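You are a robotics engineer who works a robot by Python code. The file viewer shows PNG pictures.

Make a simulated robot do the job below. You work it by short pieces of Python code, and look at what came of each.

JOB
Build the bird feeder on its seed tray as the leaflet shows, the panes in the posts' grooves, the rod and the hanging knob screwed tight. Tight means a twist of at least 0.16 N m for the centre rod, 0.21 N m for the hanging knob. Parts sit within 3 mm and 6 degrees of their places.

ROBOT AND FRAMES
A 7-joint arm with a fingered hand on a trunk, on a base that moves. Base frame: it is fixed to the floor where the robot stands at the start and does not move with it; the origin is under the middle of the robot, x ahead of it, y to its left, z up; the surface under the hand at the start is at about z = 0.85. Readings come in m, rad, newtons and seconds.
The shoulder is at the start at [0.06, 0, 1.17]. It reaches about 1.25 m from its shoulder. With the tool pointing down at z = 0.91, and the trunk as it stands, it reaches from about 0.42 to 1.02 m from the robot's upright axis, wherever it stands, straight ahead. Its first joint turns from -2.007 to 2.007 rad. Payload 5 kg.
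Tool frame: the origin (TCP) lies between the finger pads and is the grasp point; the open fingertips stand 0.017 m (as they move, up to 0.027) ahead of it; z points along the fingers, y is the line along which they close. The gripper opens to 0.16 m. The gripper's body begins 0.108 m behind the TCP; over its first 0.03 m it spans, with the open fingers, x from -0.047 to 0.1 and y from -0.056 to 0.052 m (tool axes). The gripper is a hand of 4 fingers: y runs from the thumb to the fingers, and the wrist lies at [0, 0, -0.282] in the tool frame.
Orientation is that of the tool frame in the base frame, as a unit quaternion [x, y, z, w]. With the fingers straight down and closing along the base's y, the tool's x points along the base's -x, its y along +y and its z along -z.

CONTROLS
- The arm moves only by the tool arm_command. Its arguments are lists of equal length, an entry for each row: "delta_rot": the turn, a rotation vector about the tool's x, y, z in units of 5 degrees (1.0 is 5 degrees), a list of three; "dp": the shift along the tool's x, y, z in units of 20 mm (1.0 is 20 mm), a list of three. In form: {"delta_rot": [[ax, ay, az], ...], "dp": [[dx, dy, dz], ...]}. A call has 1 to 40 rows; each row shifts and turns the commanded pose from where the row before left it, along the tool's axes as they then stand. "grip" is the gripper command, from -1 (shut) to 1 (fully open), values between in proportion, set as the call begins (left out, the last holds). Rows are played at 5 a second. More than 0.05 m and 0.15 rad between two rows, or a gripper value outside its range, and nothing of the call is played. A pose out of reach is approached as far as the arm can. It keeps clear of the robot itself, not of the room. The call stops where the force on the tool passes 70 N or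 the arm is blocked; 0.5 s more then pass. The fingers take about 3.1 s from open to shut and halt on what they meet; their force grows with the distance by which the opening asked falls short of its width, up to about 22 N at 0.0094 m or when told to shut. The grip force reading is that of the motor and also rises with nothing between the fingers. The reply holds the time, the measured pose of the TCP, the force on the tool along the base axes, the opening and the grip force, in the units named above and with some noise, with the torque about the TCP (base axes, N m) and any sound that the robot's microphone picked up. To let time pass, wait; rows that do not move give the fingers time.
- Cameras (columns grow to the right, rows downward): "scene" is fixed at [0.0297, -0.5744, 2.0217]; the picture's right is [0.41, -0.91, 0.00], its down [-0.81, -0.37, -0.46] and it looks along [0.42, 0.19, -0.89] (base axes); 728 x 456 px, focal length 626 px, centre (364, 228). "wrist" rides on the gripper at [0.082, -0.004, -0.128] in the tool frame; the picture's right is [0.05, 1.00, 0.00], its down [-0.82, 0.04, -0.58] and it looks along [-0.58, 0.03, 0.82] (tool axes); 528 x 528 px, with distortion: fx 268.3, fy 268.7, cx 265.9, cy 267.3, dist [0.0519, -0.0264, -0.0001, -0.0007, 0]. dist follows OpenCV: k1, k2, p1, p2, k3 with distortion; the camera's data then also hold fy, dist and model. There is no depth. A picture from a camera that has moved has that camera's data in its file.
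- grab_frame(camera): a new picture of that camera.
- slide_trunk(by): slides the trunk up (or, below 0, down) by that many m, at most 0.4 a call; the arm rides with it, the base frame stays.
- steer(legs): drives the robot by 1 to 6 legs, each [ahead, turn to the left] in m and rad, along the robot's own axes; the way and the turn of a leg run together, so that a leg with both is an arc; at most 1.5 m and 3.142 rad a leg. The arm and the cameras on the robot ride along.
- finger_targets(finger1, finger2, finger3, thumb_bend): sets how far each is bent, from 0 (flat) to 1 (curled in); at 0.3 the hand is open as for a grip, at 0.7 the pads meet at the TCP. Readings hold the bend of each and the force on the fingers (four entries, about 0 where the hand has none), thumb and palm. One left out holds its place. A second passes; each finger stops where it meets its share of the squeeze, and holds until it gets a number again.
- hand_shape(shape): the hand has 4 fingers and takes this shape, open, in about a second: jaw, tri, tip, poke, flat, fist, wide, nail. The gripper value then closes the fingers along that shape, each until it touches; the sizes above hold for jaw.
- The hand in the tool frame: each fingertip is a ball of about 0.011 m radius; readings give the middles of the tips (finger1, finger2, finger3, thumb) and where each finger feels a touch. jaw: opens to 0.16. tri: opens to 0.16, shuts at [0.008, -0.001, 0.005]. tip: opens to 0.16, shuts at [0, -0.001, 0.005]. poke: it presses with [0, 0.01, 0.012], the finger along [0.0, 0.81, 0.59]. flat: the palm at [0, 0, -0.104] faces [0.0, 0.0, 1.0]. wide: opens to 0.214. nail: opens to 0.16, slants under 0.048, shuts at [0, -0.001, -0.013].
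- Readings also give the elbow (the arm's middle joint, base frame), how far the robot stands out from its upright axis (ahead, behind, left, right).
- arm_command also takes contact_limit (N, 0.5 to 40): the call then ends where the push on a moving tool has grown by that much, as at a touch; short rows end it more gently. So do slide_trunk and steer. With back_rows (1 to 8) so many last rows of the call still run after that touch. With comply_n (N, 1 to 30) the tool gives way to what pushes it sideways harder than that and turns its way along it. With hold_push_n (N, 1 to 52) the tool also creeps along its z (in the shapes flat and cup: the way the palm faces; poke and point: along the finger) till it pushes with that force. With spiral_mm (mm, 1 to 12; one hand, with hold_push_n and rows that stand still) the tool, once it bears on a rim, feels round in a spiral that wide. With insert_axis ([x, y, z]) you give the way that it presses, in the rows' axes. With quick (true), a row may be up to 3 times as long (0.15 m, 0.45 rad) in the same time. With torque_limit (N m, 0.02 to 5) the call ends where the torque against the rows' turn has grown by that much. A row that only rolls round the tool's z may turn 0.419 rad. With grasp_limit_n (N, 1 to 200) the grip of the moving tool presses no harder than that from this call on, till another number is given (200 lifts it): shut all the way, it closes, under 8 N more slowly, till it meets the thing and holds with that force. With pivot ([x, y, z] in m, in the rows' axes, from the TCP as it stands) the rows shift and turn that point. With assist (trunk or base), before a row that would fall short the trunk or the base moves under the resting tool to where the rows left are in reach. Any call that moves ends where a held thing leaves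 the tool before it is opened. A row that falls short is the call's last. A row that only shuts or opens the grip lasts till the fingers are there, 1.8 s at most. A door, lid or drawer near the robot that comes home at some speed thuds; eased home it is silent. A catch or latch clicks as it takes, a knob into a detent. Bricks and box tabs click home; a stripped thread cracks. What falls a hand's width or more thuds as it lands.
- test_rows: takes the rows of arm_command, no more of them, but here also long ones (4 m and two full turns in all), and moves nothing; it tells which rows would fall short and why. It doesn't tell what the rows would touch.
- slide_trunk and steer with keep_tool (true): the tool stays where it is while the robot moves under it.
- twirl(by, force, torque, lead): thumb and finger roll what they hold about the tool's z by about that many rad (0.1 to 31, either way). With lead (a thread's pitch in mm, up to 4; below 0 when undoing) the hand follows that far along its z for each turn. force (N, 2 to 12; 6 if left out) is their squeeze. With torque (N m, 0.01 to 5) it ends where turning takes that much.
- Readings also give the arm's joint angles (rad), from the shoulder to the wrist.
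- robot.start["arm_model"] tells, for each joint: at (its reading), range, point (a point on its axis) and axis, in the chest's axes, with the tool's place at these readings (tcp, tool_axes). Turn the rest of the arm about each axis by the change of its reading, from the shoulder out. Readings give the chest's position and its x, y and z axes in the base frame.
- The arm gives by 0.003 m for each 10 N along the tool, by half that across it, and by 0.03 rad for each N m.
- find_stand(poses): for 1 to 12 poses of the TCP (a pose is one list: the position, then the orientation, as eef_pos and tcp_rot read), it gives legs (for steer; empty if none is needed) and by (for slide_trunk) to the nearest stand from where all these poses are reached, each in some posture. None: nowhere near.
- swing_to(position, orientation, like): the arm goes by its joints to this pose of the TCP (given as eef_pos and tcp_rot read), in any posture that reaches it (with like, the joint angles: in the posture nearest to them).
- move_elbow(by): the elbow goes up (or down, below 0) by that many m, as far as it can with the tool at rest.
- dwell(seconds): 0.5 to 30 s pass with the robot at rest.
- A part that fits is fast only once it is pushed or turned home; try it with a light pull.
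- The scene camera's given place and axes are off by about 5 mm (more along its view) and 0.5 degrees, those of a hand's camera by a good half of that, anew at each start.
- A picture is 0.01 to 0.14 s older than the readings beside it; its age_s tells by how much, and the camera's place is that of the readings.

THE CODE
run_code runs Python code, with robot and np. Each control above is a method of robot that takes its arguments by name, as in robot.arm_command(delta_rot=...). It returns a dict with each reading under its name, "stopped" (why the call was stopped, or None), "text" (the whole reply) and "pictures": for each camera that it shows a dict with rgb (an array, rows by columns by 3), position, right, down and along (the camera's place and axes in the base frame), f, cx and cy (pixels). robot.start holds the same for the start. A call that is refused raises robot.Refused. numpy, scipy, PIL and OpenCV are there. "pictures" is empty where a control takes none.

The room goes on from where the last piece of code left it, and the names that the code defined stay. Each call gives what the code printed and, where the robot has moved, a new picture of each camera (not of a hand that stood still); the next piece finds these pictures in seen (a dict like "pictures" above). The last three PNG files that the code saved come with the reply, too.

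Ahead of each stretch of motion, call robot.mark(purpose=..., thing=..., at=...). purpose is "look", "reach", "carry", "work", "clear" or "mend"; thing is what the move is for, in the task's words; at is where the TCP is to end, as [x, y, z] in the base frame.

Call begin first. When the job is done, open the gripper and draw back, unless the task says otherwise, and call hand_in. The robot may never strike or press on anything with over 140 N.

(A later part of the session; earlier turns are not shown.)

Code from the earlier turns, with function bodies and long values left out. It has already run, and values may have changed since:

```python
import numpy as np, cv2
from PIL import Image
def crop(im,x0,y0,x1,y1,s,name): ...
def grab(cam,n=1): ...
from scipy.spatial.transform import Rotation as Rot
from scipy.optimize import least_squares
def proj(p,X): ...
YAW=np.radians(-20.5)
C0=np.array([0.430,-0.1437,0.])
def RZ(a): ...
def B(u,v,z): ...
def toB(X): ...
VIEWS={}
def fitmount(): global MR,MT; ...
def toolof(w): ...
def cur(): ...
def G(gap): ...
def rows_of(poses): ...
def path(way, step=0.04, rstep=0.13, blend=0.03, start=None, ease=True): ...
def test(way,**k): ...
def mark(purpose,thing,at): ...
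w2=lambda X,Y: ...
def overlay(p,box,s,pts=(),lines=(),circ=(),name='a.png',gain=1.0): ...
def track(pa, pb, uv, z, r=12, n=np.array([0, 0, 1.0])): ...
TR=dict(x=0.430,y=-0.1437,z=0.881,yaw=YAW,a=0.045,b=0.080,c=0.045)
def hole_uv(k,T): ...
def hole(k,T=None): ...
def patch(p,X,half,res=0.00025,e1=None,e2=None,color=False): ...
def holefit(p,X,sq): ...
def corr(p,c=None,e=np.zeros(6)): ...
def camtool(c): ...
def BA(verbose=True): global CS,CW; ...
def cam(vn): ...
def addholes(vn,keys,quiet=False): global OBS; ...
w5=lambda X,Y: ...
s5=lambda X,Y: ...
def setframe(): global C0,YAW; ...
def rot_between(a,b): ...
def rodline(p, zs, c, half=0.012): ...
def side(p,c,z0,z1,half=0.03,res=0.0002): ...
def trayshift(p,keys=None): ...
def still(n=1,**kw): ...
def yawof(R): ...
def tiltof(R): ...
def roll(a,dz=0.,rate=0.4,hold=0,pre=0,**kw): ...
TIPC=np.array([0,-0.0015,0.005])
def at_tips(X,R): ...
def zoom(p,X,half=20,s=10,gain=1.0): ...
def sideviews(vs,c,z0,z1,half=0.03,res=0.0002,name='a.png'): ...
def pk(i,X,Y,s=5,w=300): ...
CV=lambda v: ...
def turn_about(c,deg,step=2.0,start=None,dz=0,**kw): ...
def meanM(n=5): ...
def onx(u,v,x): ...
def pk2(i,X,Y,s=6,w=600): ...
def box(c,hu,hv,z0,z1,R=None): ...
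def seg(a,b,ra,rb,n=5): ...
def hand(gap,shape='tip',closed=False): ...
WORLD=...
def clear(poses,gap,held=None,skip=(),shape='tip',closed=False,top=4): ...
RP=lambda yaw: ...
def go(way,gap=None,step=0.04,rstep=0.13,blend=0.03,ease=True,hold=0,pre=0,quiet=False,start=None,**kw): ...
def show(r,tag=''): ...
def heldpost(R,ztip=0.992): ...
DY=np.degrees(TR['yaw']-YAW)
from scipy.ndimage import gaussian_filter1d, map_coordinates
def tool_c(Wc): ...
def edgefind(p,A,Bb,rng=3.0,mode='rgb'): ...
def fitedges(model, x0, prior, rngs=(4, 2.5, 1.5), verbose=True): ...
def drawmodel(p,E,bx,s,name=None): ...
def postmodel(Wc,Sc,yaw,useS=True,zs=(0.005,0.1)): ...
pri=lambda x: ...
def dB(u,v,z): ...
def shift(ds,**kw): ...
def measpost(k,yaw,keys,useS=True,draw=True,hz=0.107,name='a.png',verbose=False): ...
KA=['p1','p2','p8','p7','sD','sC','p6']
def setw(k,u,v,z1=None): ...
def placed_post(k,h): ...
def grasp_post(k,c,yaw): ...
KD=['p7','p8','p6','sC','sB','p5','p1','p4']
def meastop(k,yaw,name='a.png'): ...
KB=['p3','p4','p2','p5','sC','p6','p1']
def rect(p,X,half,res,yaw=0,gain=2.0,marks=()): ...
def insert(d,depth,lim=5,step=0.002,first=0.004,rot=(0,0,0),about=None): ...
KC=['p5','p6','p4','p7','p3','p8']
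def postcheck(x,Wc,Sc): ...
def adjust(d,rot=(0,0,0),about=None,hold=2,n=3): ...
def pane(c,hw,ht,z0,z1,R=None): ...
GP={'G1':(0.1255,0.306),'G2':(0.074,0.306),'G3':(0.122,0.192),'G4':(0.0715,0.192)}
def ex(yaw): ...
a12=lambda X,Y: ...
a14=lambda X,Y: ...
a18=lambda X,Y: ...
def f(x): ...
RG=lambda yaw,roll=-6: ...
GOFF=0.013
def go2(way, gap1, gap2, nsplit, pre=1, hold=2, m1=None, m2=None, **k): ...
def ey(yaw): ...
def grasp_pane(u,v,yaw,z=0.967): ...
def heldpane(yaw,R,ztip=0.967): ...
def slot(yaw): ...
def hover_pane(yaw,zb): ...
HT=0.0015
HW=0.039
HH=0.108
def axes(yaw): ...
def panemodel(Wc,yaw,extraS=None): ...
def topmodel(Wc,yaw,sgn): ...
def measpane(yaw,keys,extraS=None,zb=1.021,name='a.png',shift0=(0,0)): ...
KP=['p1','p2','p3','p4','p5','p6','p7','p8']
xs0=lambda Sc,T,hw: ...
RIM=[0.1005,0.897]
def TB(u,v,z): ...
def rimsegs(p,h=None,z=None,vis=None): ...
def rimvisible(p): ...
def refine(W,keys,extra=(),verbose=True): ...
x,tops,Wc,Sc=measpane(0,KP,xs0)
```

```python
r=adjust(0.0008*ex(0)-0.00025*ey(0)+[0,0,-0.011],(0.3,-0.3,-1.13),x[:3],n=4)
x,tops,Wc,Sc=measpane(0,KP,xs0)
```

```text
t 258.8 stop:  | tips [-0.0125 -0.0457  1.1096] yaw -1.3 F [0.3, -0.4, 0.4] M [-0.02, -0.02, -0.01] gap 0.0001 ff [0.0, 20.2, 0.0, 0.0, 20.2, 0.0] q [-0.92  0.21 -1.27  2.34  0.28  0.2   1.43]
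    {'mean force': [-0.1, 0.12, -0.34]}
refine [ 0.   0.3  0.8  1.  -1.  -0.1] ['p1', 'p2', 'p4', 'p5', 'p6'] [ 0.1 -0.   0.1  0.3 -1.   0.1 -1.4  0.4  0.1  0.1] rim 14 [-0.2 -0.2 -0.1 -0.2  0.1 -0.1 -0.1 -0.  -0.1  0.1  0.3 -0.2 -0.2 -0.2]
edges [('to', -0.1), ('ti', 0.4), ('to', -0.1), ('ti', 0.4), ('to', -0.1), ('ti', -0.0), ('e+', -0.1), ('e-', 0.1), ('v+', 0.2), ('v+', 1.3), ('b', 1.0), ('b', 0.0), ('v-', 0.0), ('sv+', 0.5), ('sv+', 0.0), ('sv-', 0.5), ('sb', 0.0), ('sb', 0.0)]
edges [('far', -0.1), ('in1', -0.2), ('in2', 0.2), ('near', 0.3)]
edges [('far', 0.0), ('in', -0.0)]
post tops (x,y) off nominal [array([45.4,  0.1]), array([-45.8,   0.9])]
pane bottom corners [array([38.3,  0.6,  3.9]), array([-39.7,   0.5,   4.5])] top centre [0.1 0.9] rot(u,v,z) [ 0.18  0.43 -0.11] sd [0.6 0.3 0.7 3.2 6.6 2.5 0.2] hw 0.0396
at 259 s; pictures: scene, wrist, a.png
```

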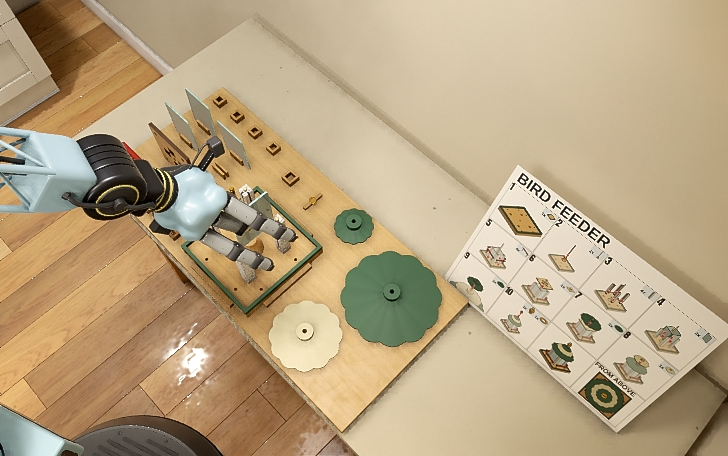

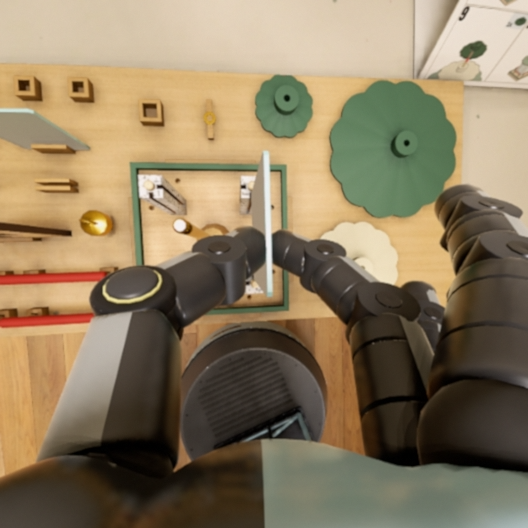

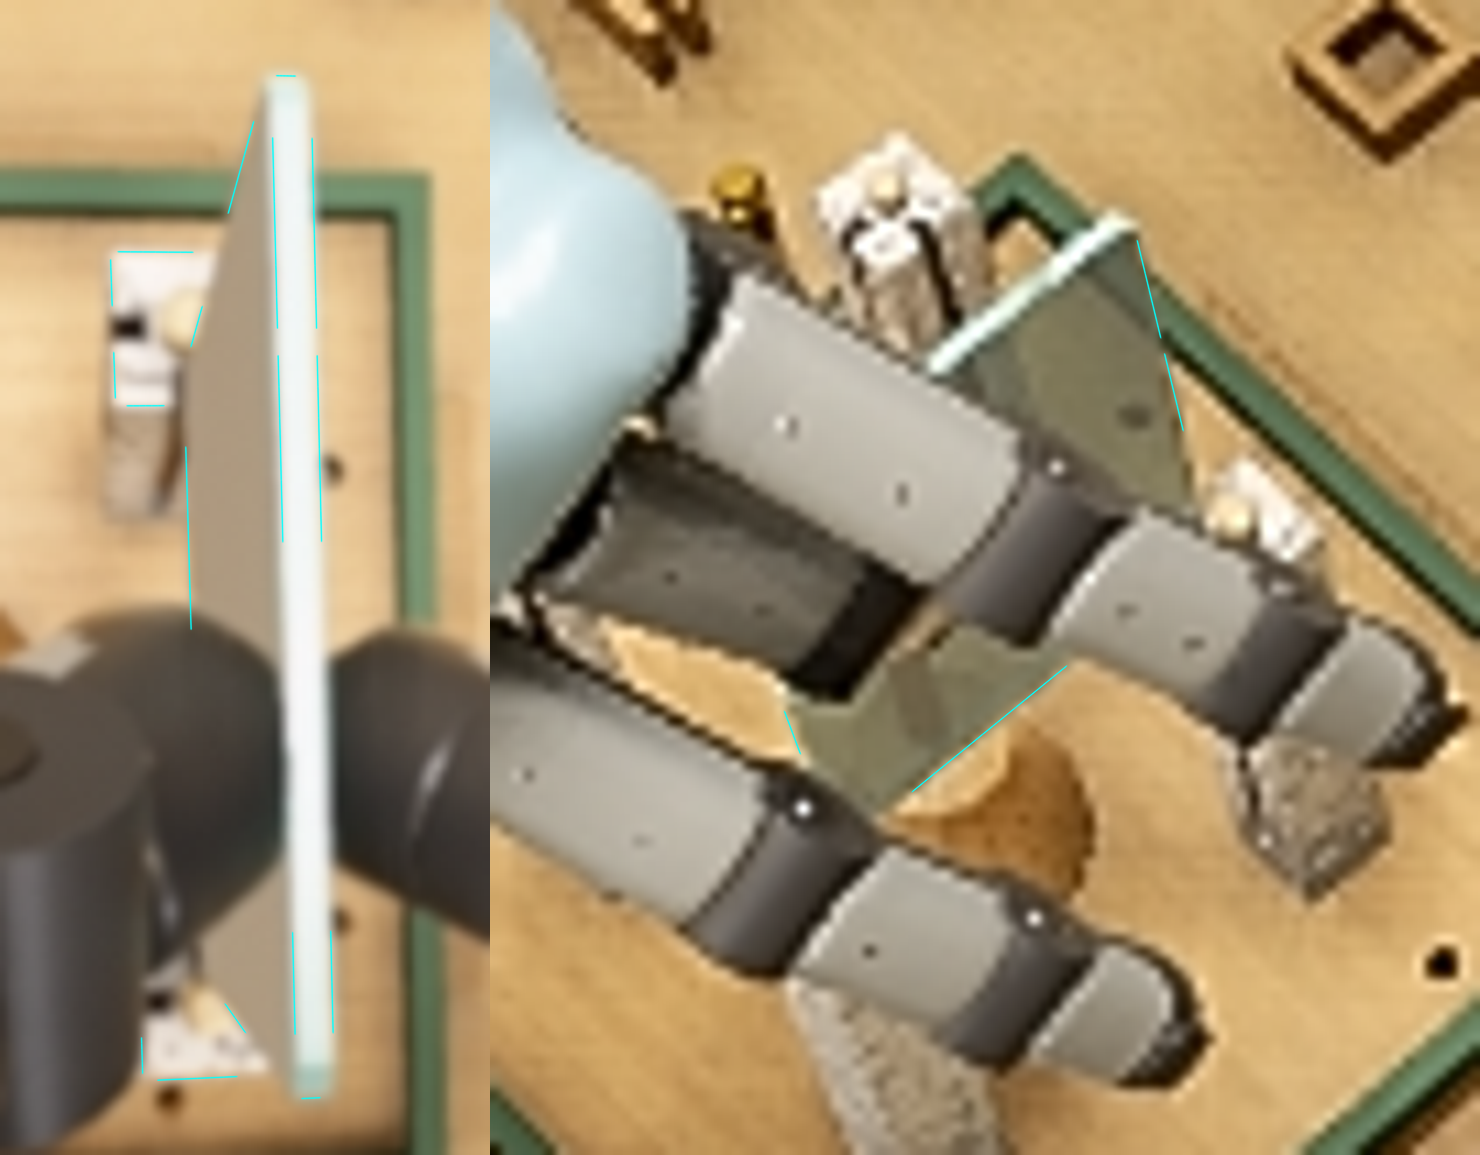

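```python
r=insert(0.0005*ex(0)-0.0001*ey(0),0.018,lim=2,step=0.0015,first=0.001)
x,tops,Wc,Sc=measpane(0,KP,xs0)
```

```text
t 262.2 stop:  | tips [-0.0124 -0.0436  1.092 ] yaw -1.2 F [0.7, 0.3, -0.9] M [-0.04, 0.01, -0.02] gap 0.0001 ff [0.0, 20.2, 0.1, 0.0, 20.2, 0.1] q [-0.79  0.22 -1.13  2.35  0.33  0.15  1.39]
refine [ 0.3 -0.2 -0.1 -0.6 -1.3 -0.6] ['p1', 'p2', 'p4', 'p5', 'p6'] [ 0.1  0.1  0.2  0.2 -0.4  0.2 -0.2 -0.1 -0.1 -0.3] rim 14 [-0.1  0.1  0.1 -0.3 -0.2  0.2 -0.  -0.1  0.   0.1  0.1 -0.4 -0.  -0.2]
edges [('to', -0.2), ('ti', 0.2), ('to', -0.1), ('ti', 0.2), ('to', -0.1), ('ti', -0.0), ('e+', 0.1), ('e-', -0.1), ('v+', -0.5), ('v+', 0.1), ('b', -0.3), ('b', -0.2), ('v-', 0.5), ('sv+', 0.9), ('sv+', -0.0), ('sv-', 0.2), ('sb', 0.1), ('sb', -0.4)]
edges [('far', -0.2), ('in1', -0.3), ('in2', 0.3), ('near', 0.4)]
edges [('far', 0.0), ('in', -0.0)]
post tops (x,y) off nominal [array([45.4, -0.1]), array([-45.7,   0.5])]
pane bottom corners [array([ 39.5,  -0.7, -17.4]), array([-38.5,  -0.8, -16. ])] top centre [ 2.5 -0.4] rot(u,v,z) [ 0.18  1.03 -0.04] sd [0.8 0.3 0.7 3.9 8.4 2.5 0.2] hw 0.039
at 262 s; pictures: scene, wrist, a.png
```

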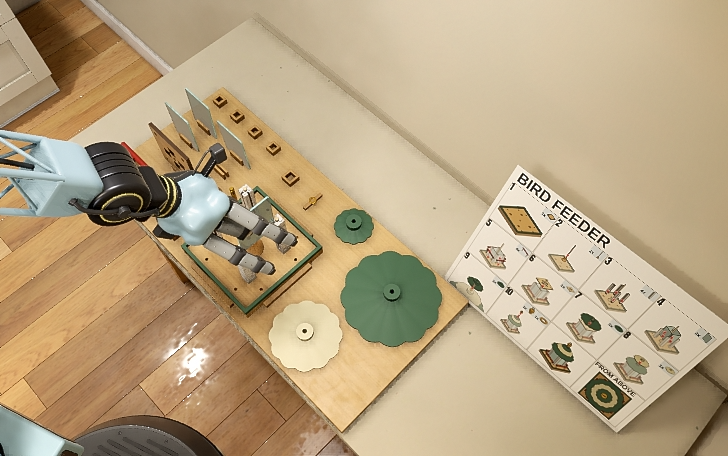

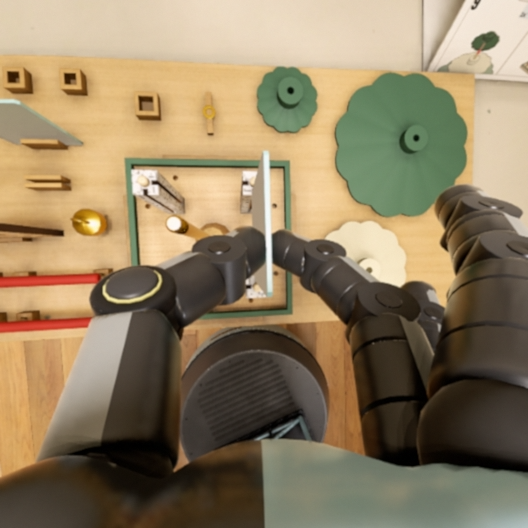

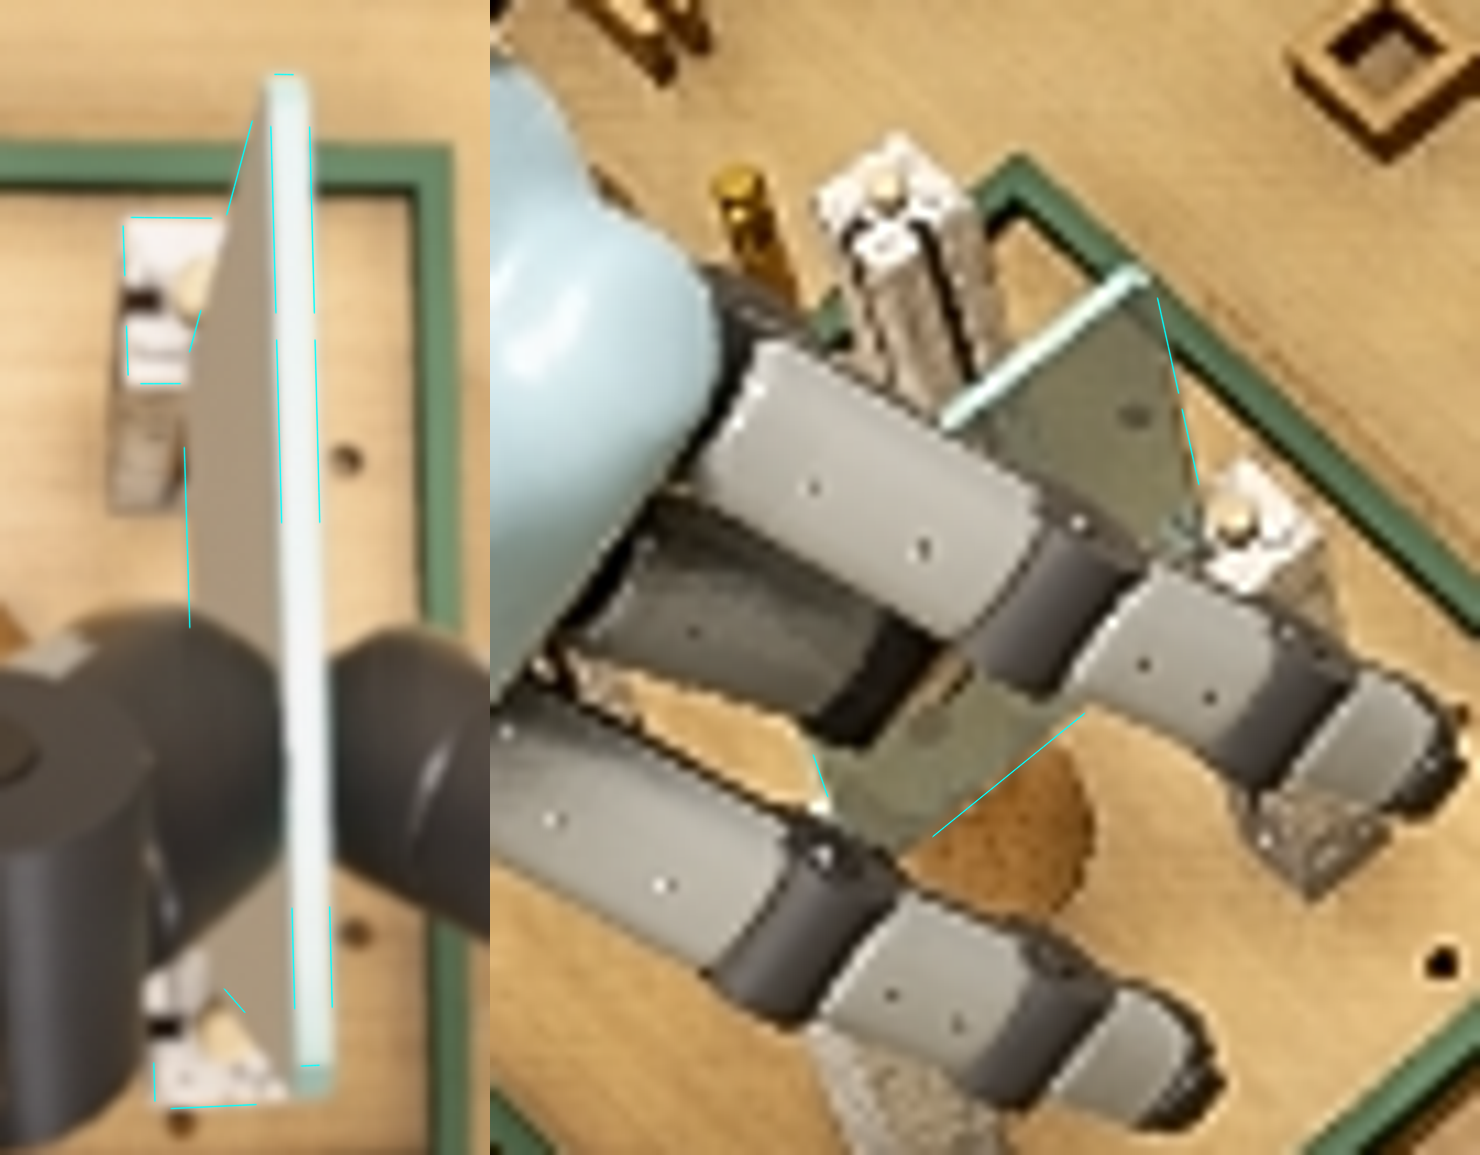

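```python
mark('carry','pane',cur()[0]+[0,0,-0.094])
r=shift([np.array([0,0,-0.098])],step=0.005,ease=False,contact_limit=4)
W=grab('wrist',3); S=grab('scene',2); Wc=refine(W,KP,verbose=False); p,R=tool_c(Wc); print(toB(p+R@TIPC))
crop(W['rgb'],150,100,370,340,5,'a.png'); crop(S['rgb'],195,185,305,295,9,'b.png')
```

```text
t 267.0 stop: stopped in row 20: the force on the tool changed by as much as was ask | tips [-0.0121 -0.0426  0.996 ] yaw -1.3 F [-0.4, 0.0, 2.2] M [-0.01, -0.01, 0.03] gap 0.0001 ff [0.0, 21.2, 0.1, 0.0, 21.4, 0.0] q [-0.14  0.32 -0.43  2.41  0.4  -0.1   1.32]
[-0.0122 -0.0448  0.9968]
at 267 s; pictures: scene, wrist, a.png, b.png
```

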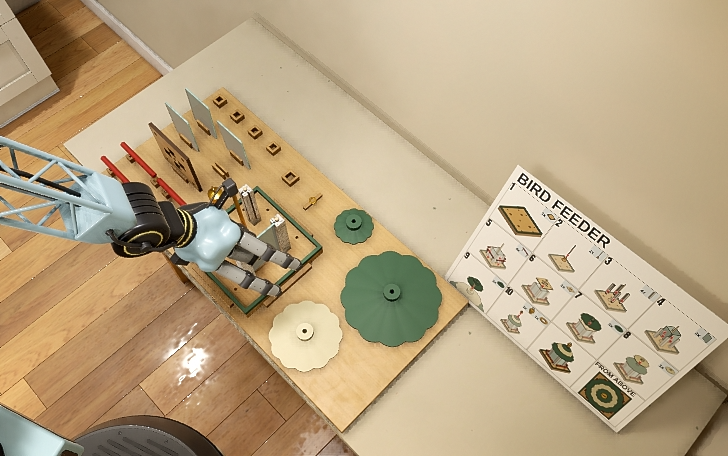

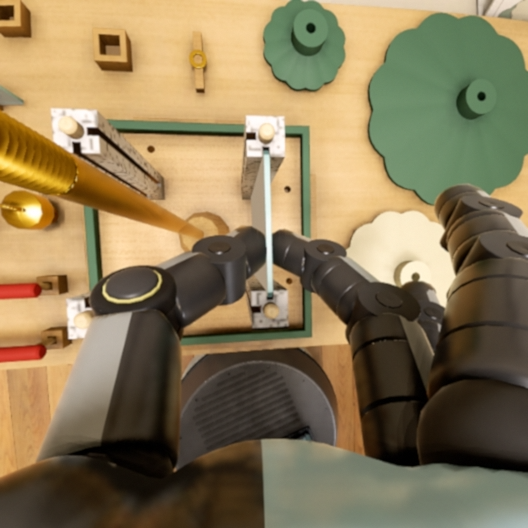

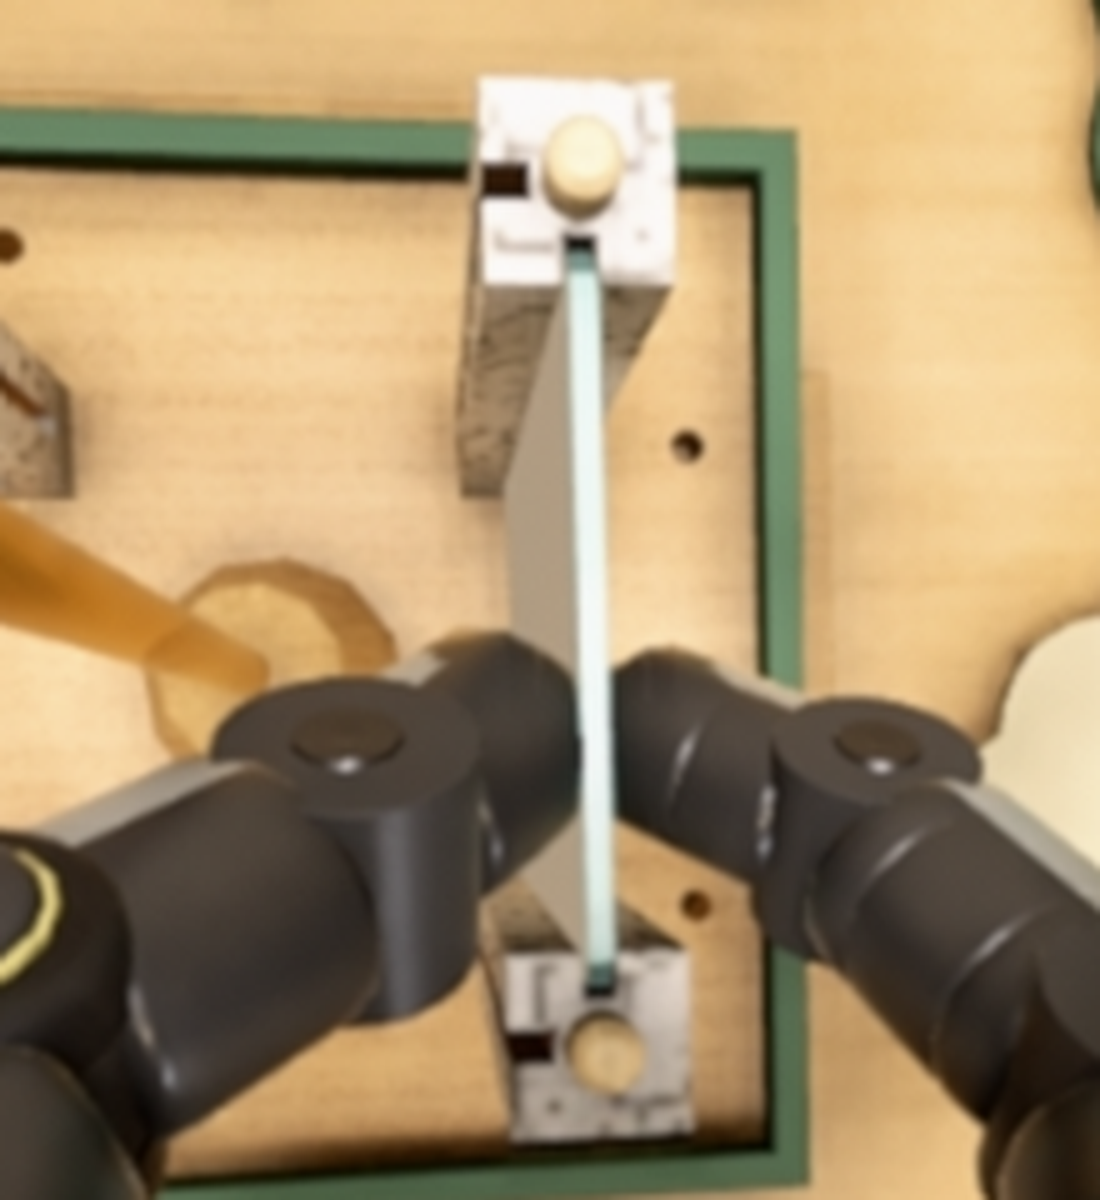

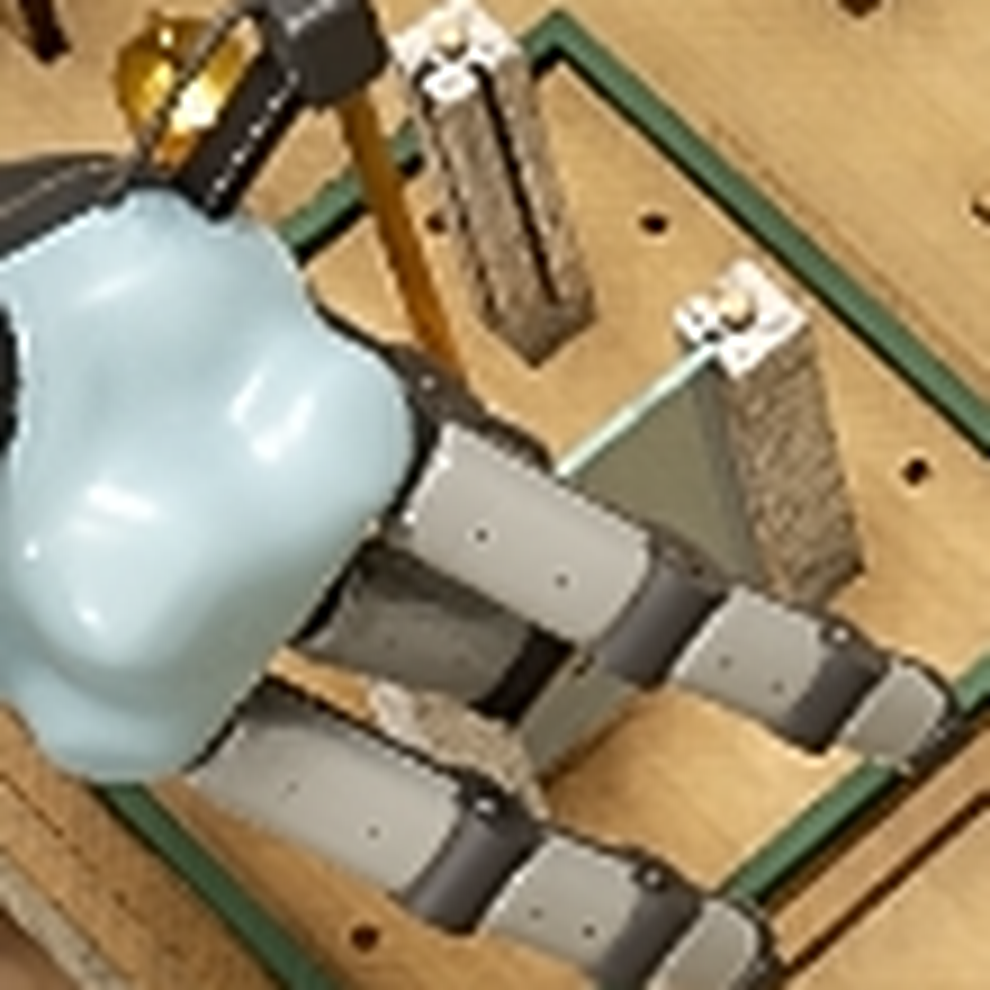

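```python
VIEWS['w23']=W
def placed_pane(k,yaw):
    u,v=toB(slot(yaw))[:2]; WORLD[k]=(u,v,0.039,0.0015,0.9,1.006) if yaw%180==0 else (u,v,0.0015,0.039,0.9,1.006)
placed_pane('G4',0)
p,R=cur(); t0=p+R@TIPC; g=B(*GP['G3'],0)-GOFF*ex(90)-0.0011*ey(90)
way=[at_tips(t0+[0,0,0.03],R),at_tips(t0+[0,0,0.14]+0.02*ey(0),RG(8)),at_tips(B(0.09,0.08,1.16),RG(65)),at_tips(g+[0,0,1.06],RG(90)),at_tips(g+[0,0,0.996],RG(90))]
clear(path(way,rstep=0.145,blend=0.02),0.011,top=6)
mark('clear','pane',way[1][0]); r=still(1,grip=G(0.011))
mark('reach','pane',way[-1][0]); r=go(way,rstep=0.145,blend=0.02,hold=2)
def measpanetop(k,yaw,name='a.png'):
    W=grab('wrist',3); Wc=corr(W); m=panemodel(Wc,yaw); c=np.array(GP[k])
    mm=lambda x:[e for i,e in enumerate(m(np.r_[B(x[0],x[1],0.868),0,0,x[2],HW])) if i in (0,1,2,3,6,7)]
    # find the bright top edge first
    I,aa,bb=patch(Wc,B(c[0],c[1],0.976)+0.02*ex(yaw),(0.008,0.012),0.0002,ey(yaw),ex(yaw),color=True); s_=gaussian_filter1d(I[...,2].mean(0),4); c=c+aa[0][np.argmax(s_)]*toB(C0+ey(yaw))[:2]
    x,sd=fitedges(mm,np.r_[c,0],lambda x:(x-np.r_[c,0])/[0.01,0.01,0.02],rngs=(3,2)); p,R=cur()
    overlay(Wc,(200,140,340,320),5,lines=pane(B(x[0],x[1],0),0.039,0.0015,0.976,0.976),pts=[p+R@TIPC],name=name); print('pane top',x[:2],np.degrees(x[2])); return x
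xg=measpanetop('G3',90)
```

```text
clearance: [('G4', 'finger', 2, 0.0), ('rod', 'thumb', 4, 0.0), ('G4', 'thumb', 6, 0.5), ('P1', 'finger', 9, 0.0), ('G3', 'finger', 13, 18.0), ('P1', 'thumb', 13, 0.5)] rows 18
 t 272.9 stop:  | tips [0.1224 0.1768 0.9946] yaw 90.0 F [-0.5, 0.0, 1.2] M [-0.01, -0.04, 0.01] gap 0.0134 ff [0.1, 0.0, 0.0, 0.0, 0.0, 0.0] q [ 0.07  0.65 -0.22  1.75  0.99  0.83 -0.57]
    {'mean force': [0.56, 0.01, 0.42]}
edges [('to', -0.1), ('ti', 0.1), ('to', -0.2), ('ti', 0.2), ('e+', -0.6), ('e-', 1.4)]
pane top [0.1219 0.1949] -0.08993651194724132
at 273 s; pictures: scene, wrist, a.png
```

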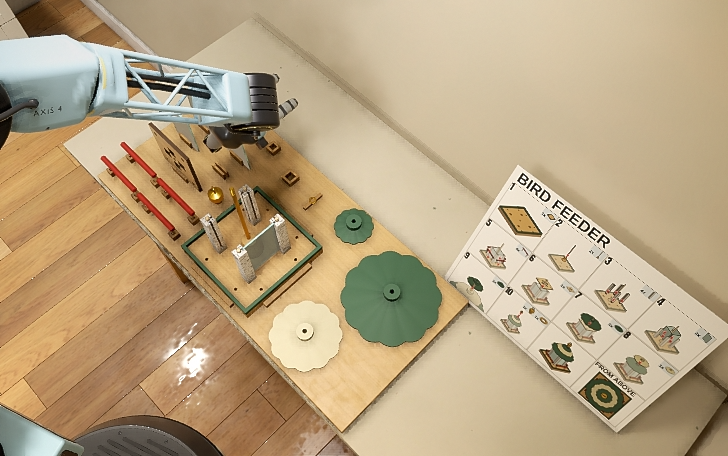

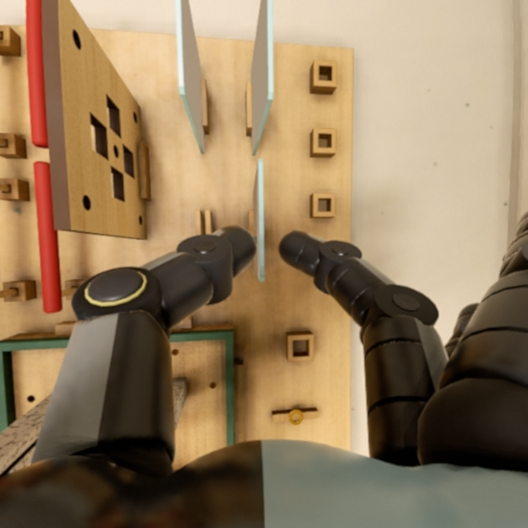

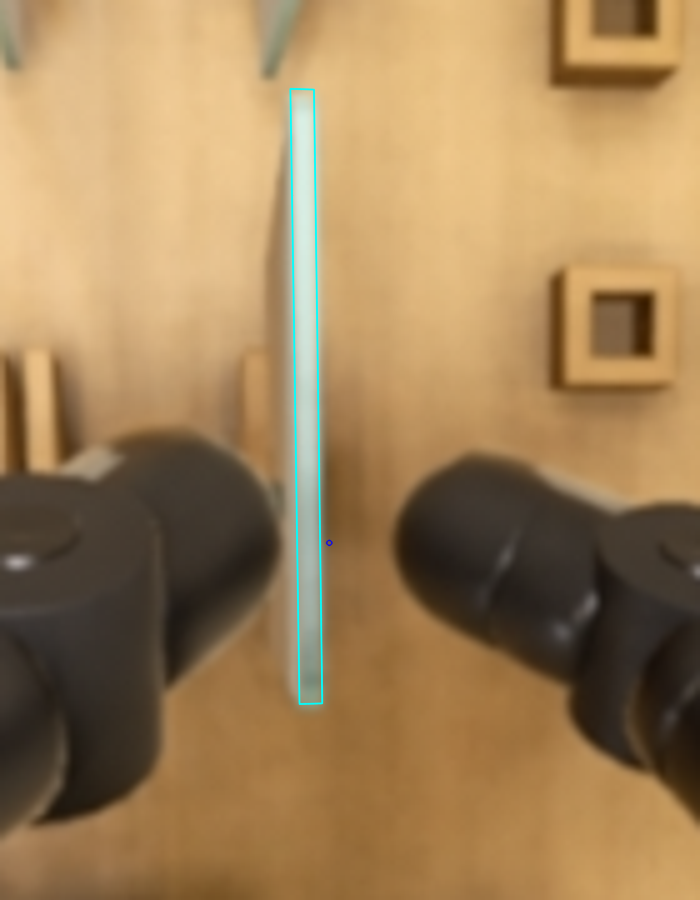

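```python
r=grasp_pane(xg[0],xg[1]-0.0005,90); assert r['finger forces'][1]>15
def hover_pane(yaw,zb): 
    c=slot(yaw); c[2]=zb+0.099; return at_tips(c-GOFF*ex(yaw)-0.0011*ey(yaw),RG(yaw+DY-0.75))
p,R=cur(); t0=toB(p+R@TIPC)
way=[at_tips(B(t0[0],t0[1],1.10),RG(90)),at_tips(B(0.09,0.09,1.145),RG(90)),hover_pane(90,1.045),hover_pane(90,1.021)]
clear(path(way,blend=0.02),0.003,held=heldpane(90,RG(90)),skip=('G3',('board','held')),closed=True,top=6); print(test(way+[hover_pane(90,0.9)])['text'][:100])
mark('carry','pane',way[-1][0]); r=go(way,blend=0.02,hold=3)
x,tops,Wc,Sc=measpane(90,KP,None)
```

```text
t 275.7 stop:  | tips [0.1204 0.1827 0.9676] yaw 89.9 F [0.3, -0.1, 0.8] M [0.0, -0.01, -0.01] gap 0.0 ff [0.0, 16.9, 0.0, 0.0, 16.7, 0.1] q [ 0.07  0.69 -0.21  1.76  1.03  0.8  -0.61]
    {'mean force': [0.06, -0.17, 0.13]}
[None, [0.0004, 0.0011, 0.0057], None, [-0.0002, -0.0018, 0.0043]] [[0.0298, 0.12, -0.0106], [-0.0002, 0.0076, 0.0058], [-0.03, 0.119, -0.0101], [0.0003, -0.0117, 0.0024]]
clearance: [('P3pin', 'held', 6, 12.0), ('P4pin', 'held', 6, 12.0), ('P4', 'held', 12, 12.0), ('P3', 'held', 12, 12.0), ('rod', 'thumb', 12, 12.0), ('G4', 'held', 17, 12.0)] rows 12
every row is in reach
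fingertips at the last pose, as now bent (base frame): [[0.586, -0.208, 1.038]
 t 278.9 stop:  | tips [ 0.0443 -0.0135  1.1202] yaw 89.3 F [0.5, 0.5, -0.4] M [-0.02, 0.02, 0.05] gap 0.0 ff [0.0, 19.9, 0.0, 0.0, 19.9, 0.0] q [ 0.24  0.39 -0.37  1.89  0.83  1.09 -0.67]
    {'mean force': [-0.29, -0.41, -0.46]}
refine [-0.3  0.1  0.8  1.4  1.3 -0.6] ['p2', 'p4', 'p7', 'p8'] [-0.2  0.3 -0.1 -0.2  0.3  0.1  0.1  0.1] rim 12 [-0.3 -0.2  0.1  0.2  0.3  0.1  0.1  0.1  0.3  0.   0.  -0.1]
edges [('to', -0.1), ('ti', 0.2), ('to', -0.0), ('ti', 0.2), ('to', -0.1), ('ti', 0.0), ('e+', 0.0), ('e-', -0.1), ('v+', -0.3), ('v+', 1.4), ('b', 0.2), ('b', -0.6), ('v-', 0.1)]
edges [('far', -0.1), ('in1', -0.2), ('in2', 0.2), ('near', 0.2)]
edges [('far', 0.0), ('in', 0.0)]
post tops (x,y) off nominal [array([45.3,  0.2]), array([-45.3,  -1.1])]
pane bottom corners [array([35.1, -1.1, 10.4]), array([-42.8,  -0.9,  13.1])] top centre [-0.1 -1.4] rot(u,v,z) [-1.97 -0.22  0.17] sd [0.3 0.7 1.2 7.7 3.4 2.5 0.3] hw 0.0389
at 279 s; pictures: scene, wrist, a.png
```

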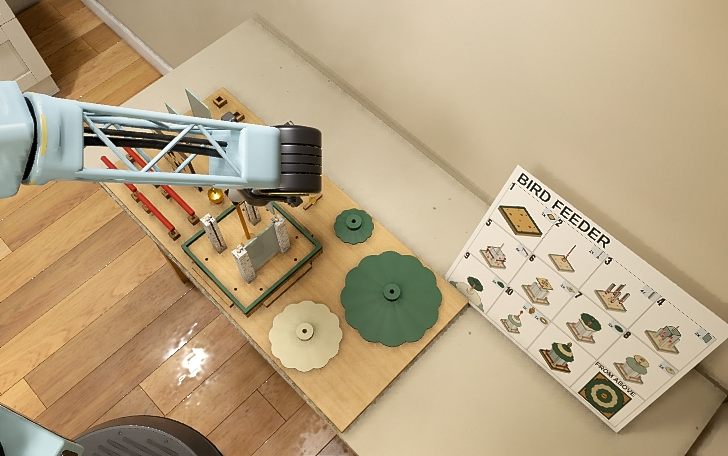

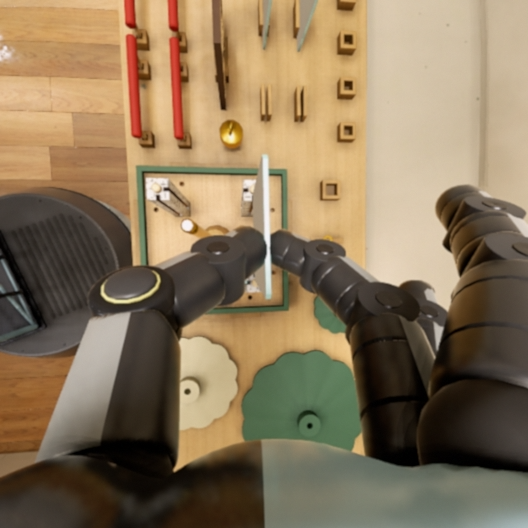

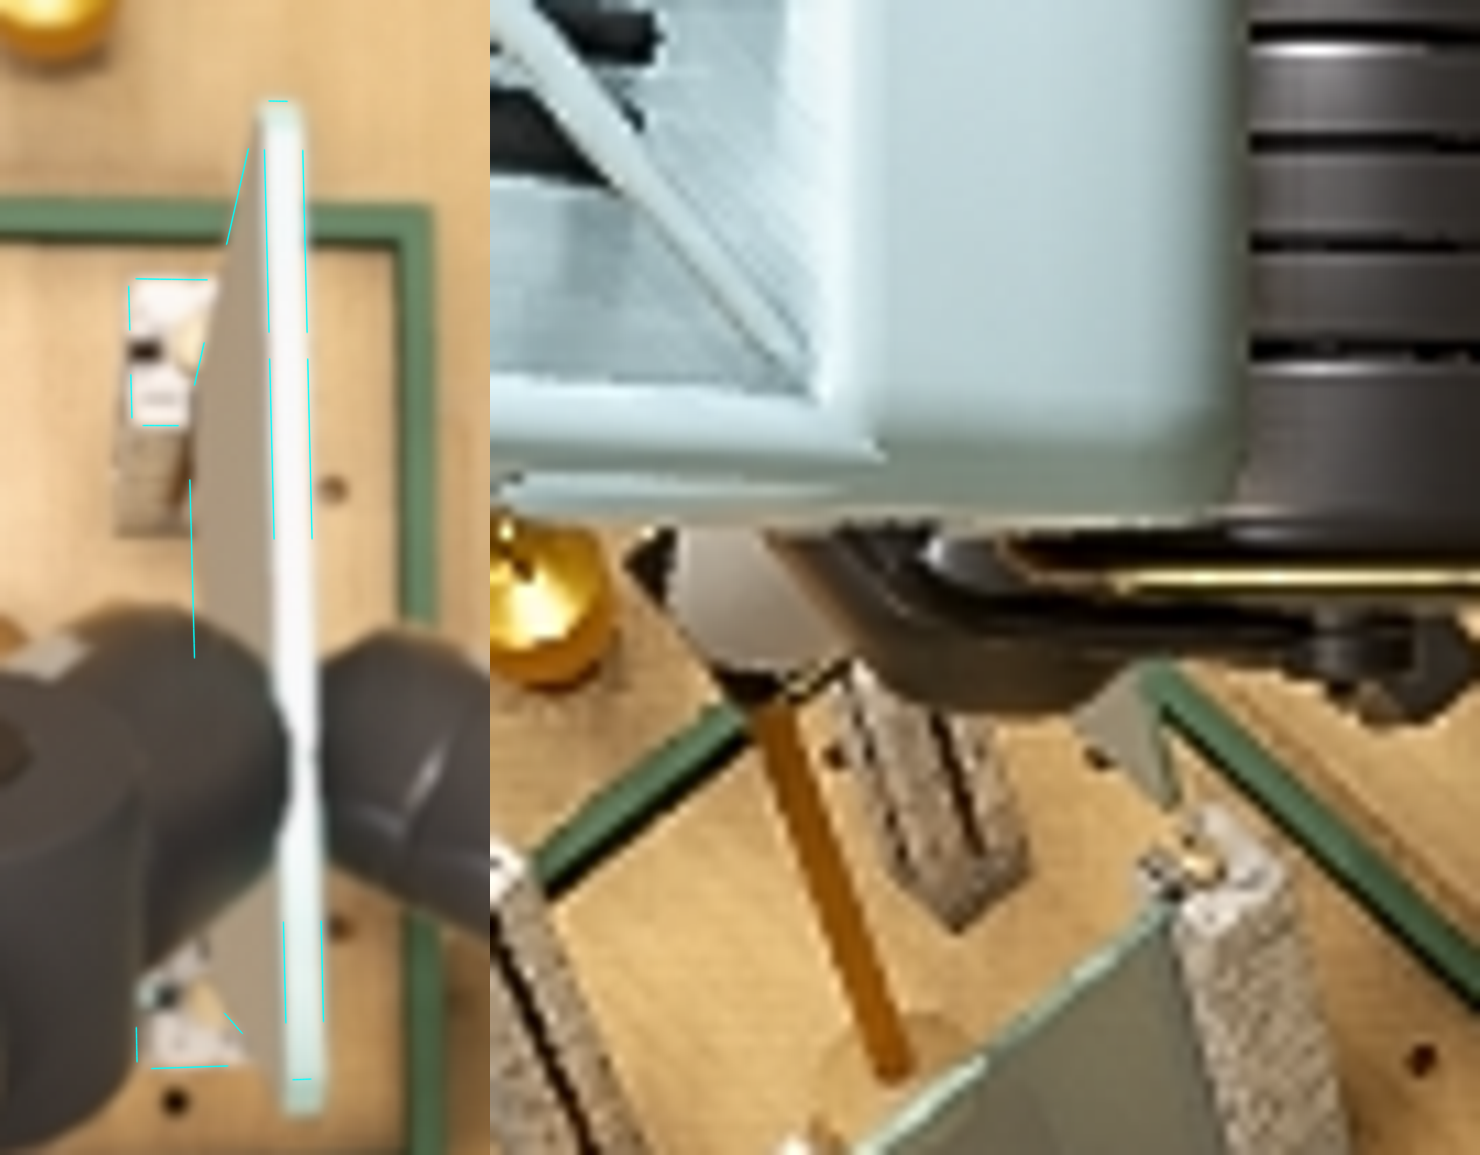

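```python
def panemodel(Wc,yaw,extraS=None):
    A=axes(yaw)
    def m(x):
        R=Rot.from_rotvec(x[3:6]).as_matrix()@A; T=lambda a,b,z: x[:3]+R@np.array([a,b*HT,z]); hw=x[6]; E=[]
        for a0,a1 in [(0.034,0.02),(0.018,0.004),(-0.026,-0.034)]:
            E+=[(Wc,T(a0,1,HH),T(a1,1,HH),'rgb',0.25,'to'),(Wc,T(a0,-1,HH),T(a1,-1,HH),'rgb',0.25,'ti')]
        E+=[(Wc,T(hw,-.5,HH-0.003),T(hw,.5,HH-0.003),'chroma',0.3,'e+'),(Wc,T(-hw,-.5,HH-0.003),T(-hw,.5,HH-0.003),'chroma',0.3,'e-')]
        E+=[(Wc,T(hw,-1,z0),T(hw,-1,z1),'rgb',0.4,'v+') for z0,z1 in [(0.03,0.045),(0.07,0.095)]]
        E+=[(Wc,T(0.019,-1,0),T(0.012,-1,0),'rgb',0.2,'b')]
        E+=[(Wc,T(-hw,-1,0.04),T(-hw,-1,0.06),'rgb',0.4,'v-')]
        if extraS: E+=extraS(T,hw)
        return E
    return m
def measpane(yaw,keys,extraS=None,name='a.png',dx0=0.,hz=0.099):
    W=grab('wrist',4); S=grab('scene',3); Wc=refine(W,keys,verbose=False); Sc=corr(S); p,R=tool_c(Wc); A=axes(yaw+DY); c=slot(yaw)
    b0=p+R@TIPC+(GOFF+dx0)*ex(yaw)+0.0011*ey(yaw)-[0,0,hz]
    m=panemodel(Wc,yaw+DY,(lambda T,hw:extraS(Sc,T,hw)) if extraS else None)
    x,sd=fitedges(m,np.r_[b0,0,0,0,0.0393],lambda x:np.r_[(x[2]-b0[2])/0.003,(x[3:6]@A)/[0.03,0.008,0.03],(x[6]-0.0393)/0.0002],rngs=(4,2,1.5))
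    E=m(x); tops=[]
    for sg in (1,-1):
        mt=topmodel(Wc,yaw+DY,sg); c0=(c+sg*0.045*A[:,0])[:2]; xt,_=fitedges(mt,c0,lambda y:(y-c0)/0.003,rngs=(2.5,1.5),verbose=False); tops.append(np.r_[xt,1.009]); E+=mt(xt)
    print('post tops (x,y)',[np.round((t-c)[:2]@A[:2,:2]*1000,1) for t in tops])
    Rp=Rot.from_rotvec(x[3:6]).as_matrix()@A; cs=[x[:3]+Rp@np.array([sg*HW,0,0]) for sg in (1,-1)]
    print('pane bottom corners',[np.round(np.r_[(t-c)[:2]@A[:2,:2],t[2]-1.009]*1000,1) for t in cs],'top centre',np.round((x[:3]+Rp[:,2]*HH-c)[:2]@A[:2,:2]*1000,1),'rot(u,v,z)',np.round(np.degrees(x[3:6]@RZ(YAW)),2),'sd',np.round(sd*1000,1),'hz',round((p+R@TIPC-x[:3])[2],4))
    u,v=proj(Sc,c*[1,1,0]+[0,0,1.05]).astype(int)
    Image.fromarray(np.hstack([drawmodel(Wc,E,(225,140,295,305),7),drawmodel(Sc,E,(u-45,v-52,u+45,v+53),11)])).save(name)
    Image.fromarray(np.hstack([rect(Wc,(c+sg*0.045*A[:,0])*[1,1,0]+[0,0,1.009],0.018,0.00006,yaw=yaw,gain=1.2,marks=[(.01,.01),(.018,.0015),(.0015,.01)]) for sg in (-1,1)])).save('b.png')
    return x,tops,Wc,Sc
x,tops,Wc,Sc=measpane(90,KP,None,dx0=-0.0015,hz=0.101)
```

```text
edges [('to', -0.1), ('ti', 0.3), ('to', -0.1), ('ti', 0.2), ('to', -0.1), ('ti', -0.1), ('e+', -0.0), ('e-', -0.1), ('v+', -0.1), ('v+', 1.3), ('b', -0.1), ('v-', 1.3)]
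post tops (x,y) [array([45.3,  0.2]), array([-45.3,  -1.1])]
pane bottom corners [array([35.9, -0.8, 14.8]), array([-42.1,  -0.4,  15.4])] top centre [-2.3 -1.8] rot(u,v,z) [-0.43 -0.64  0.27] sd [ 0.4  1.   0.9 10.1  4.4  2.8  0.2] hz 0.0969
at 279 s; pictures: a.png, b.png
```

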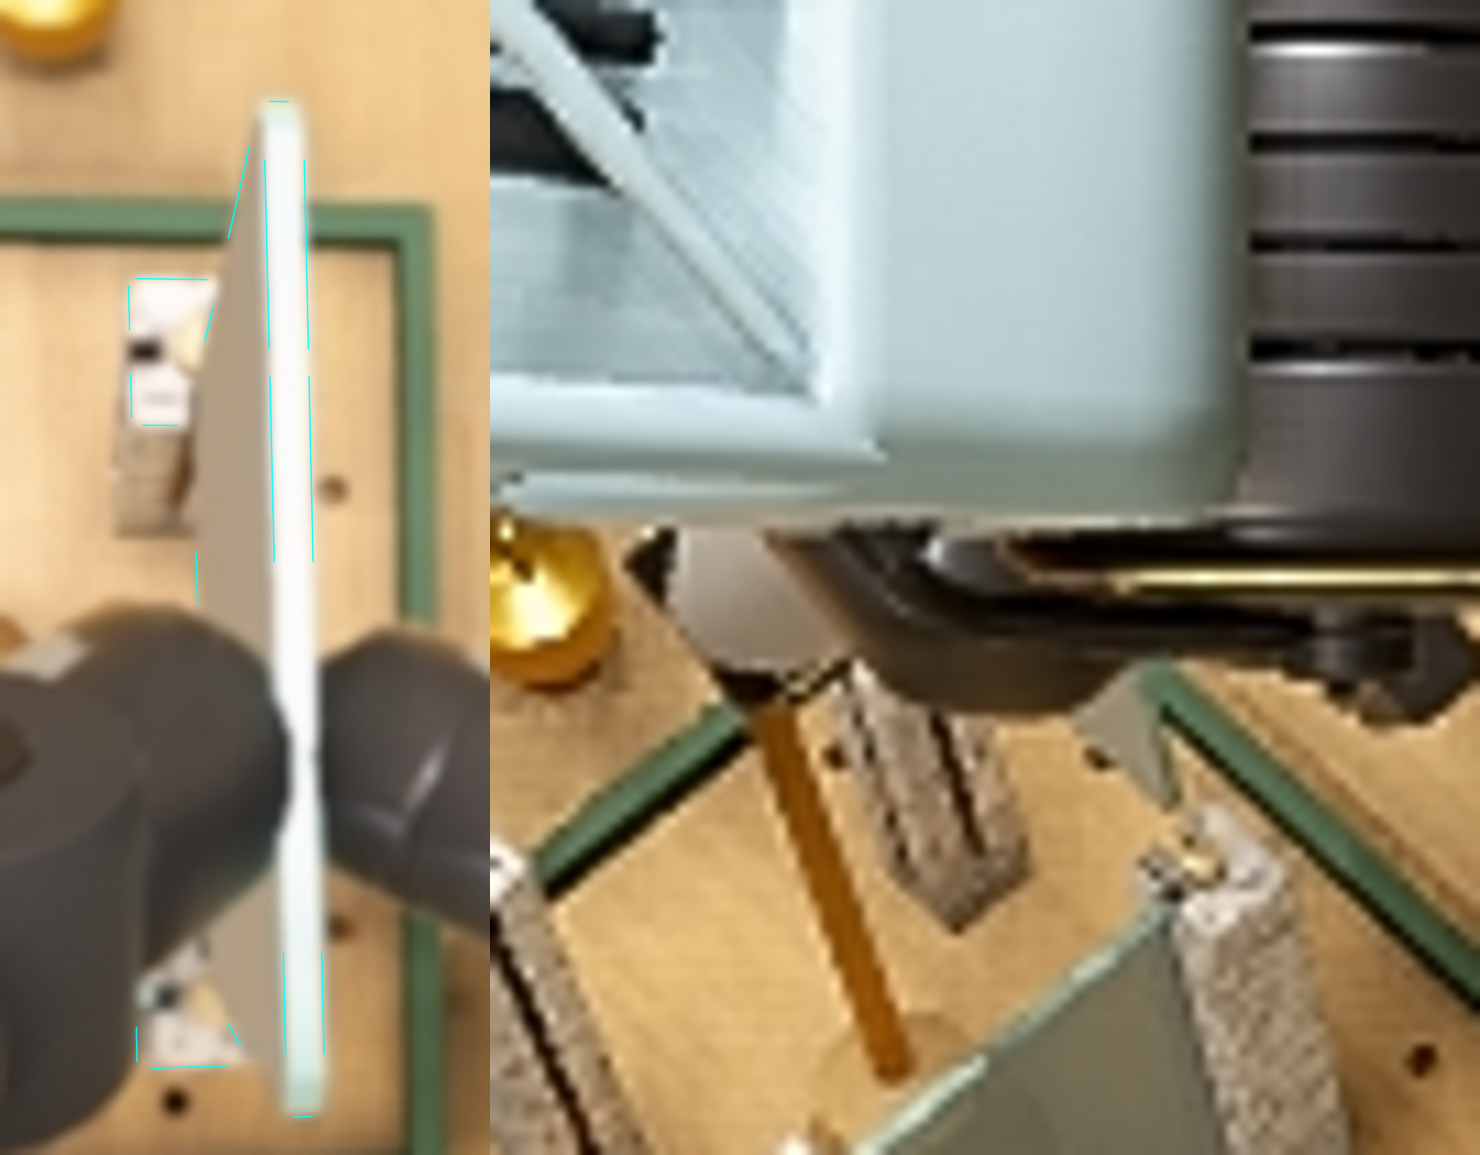

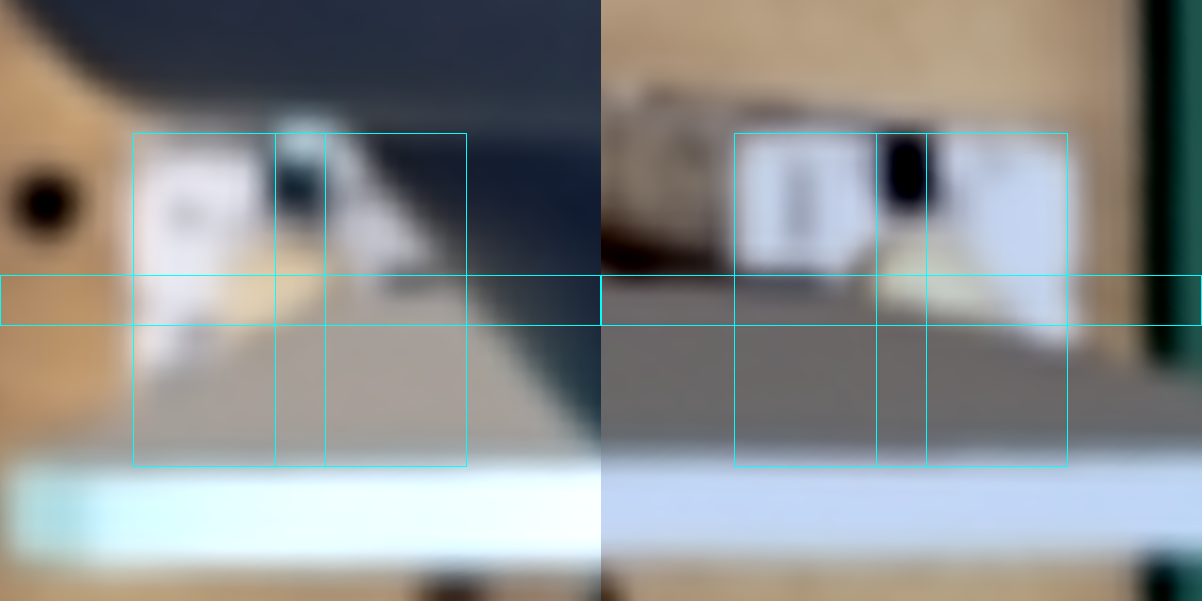

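```python
r=adjust(0.0027*ex(90)+0.0006*ey(90)+[0,0,-0.009],(0.1,0.5,-0.27),x[:3],n=4)
x,tops,Wc,Sc=measpane(90,KP,None,dx0=-0.0015,hz=0.099)
```

```text
t 280.2 stop:  | tips [ 0.0474 -0.0122  1.1114] yaw 88.8 F [-0.2, 0.4, -0.5] M [0.02, 0.01, -0.05] gap 0.0 ff [0.1, 19.9, 0.0, 0.0, 20.0, 0.2] q [ 0.24  0.4  -0.36  1.89  0.84  1.07 -0.67]
    {'mean force': [-0.05, -0.17, 0.15]}
edges [('to', -0.1), ('ti', 0.1), ('to', 0.0), ('ti', 0.1), ('to', -0.0), ('ti', -0.1), ('e+', -0.1), ('e-', 0.0), ('v+', 0.2), ('v+', 1.4), ('b', 0.1), ('v-', 0.0)]
post tops (x,y) [array([45.1,  0. ]), array([-45.5,   0.7])]
pane bottom corners [array([38.6,  2.3,  5.5]), array([-39.4,   2.1,   5.8])] top centre [-0.   1.3] rot(u,v,z) [-0.18 -0.44 -0.17] sd [0.3 0.6 0.8 6.5 2.9 2.3 0.2] hz 0.0972
at 280 s; pictures: scene, wrist, a.png, b.png
```

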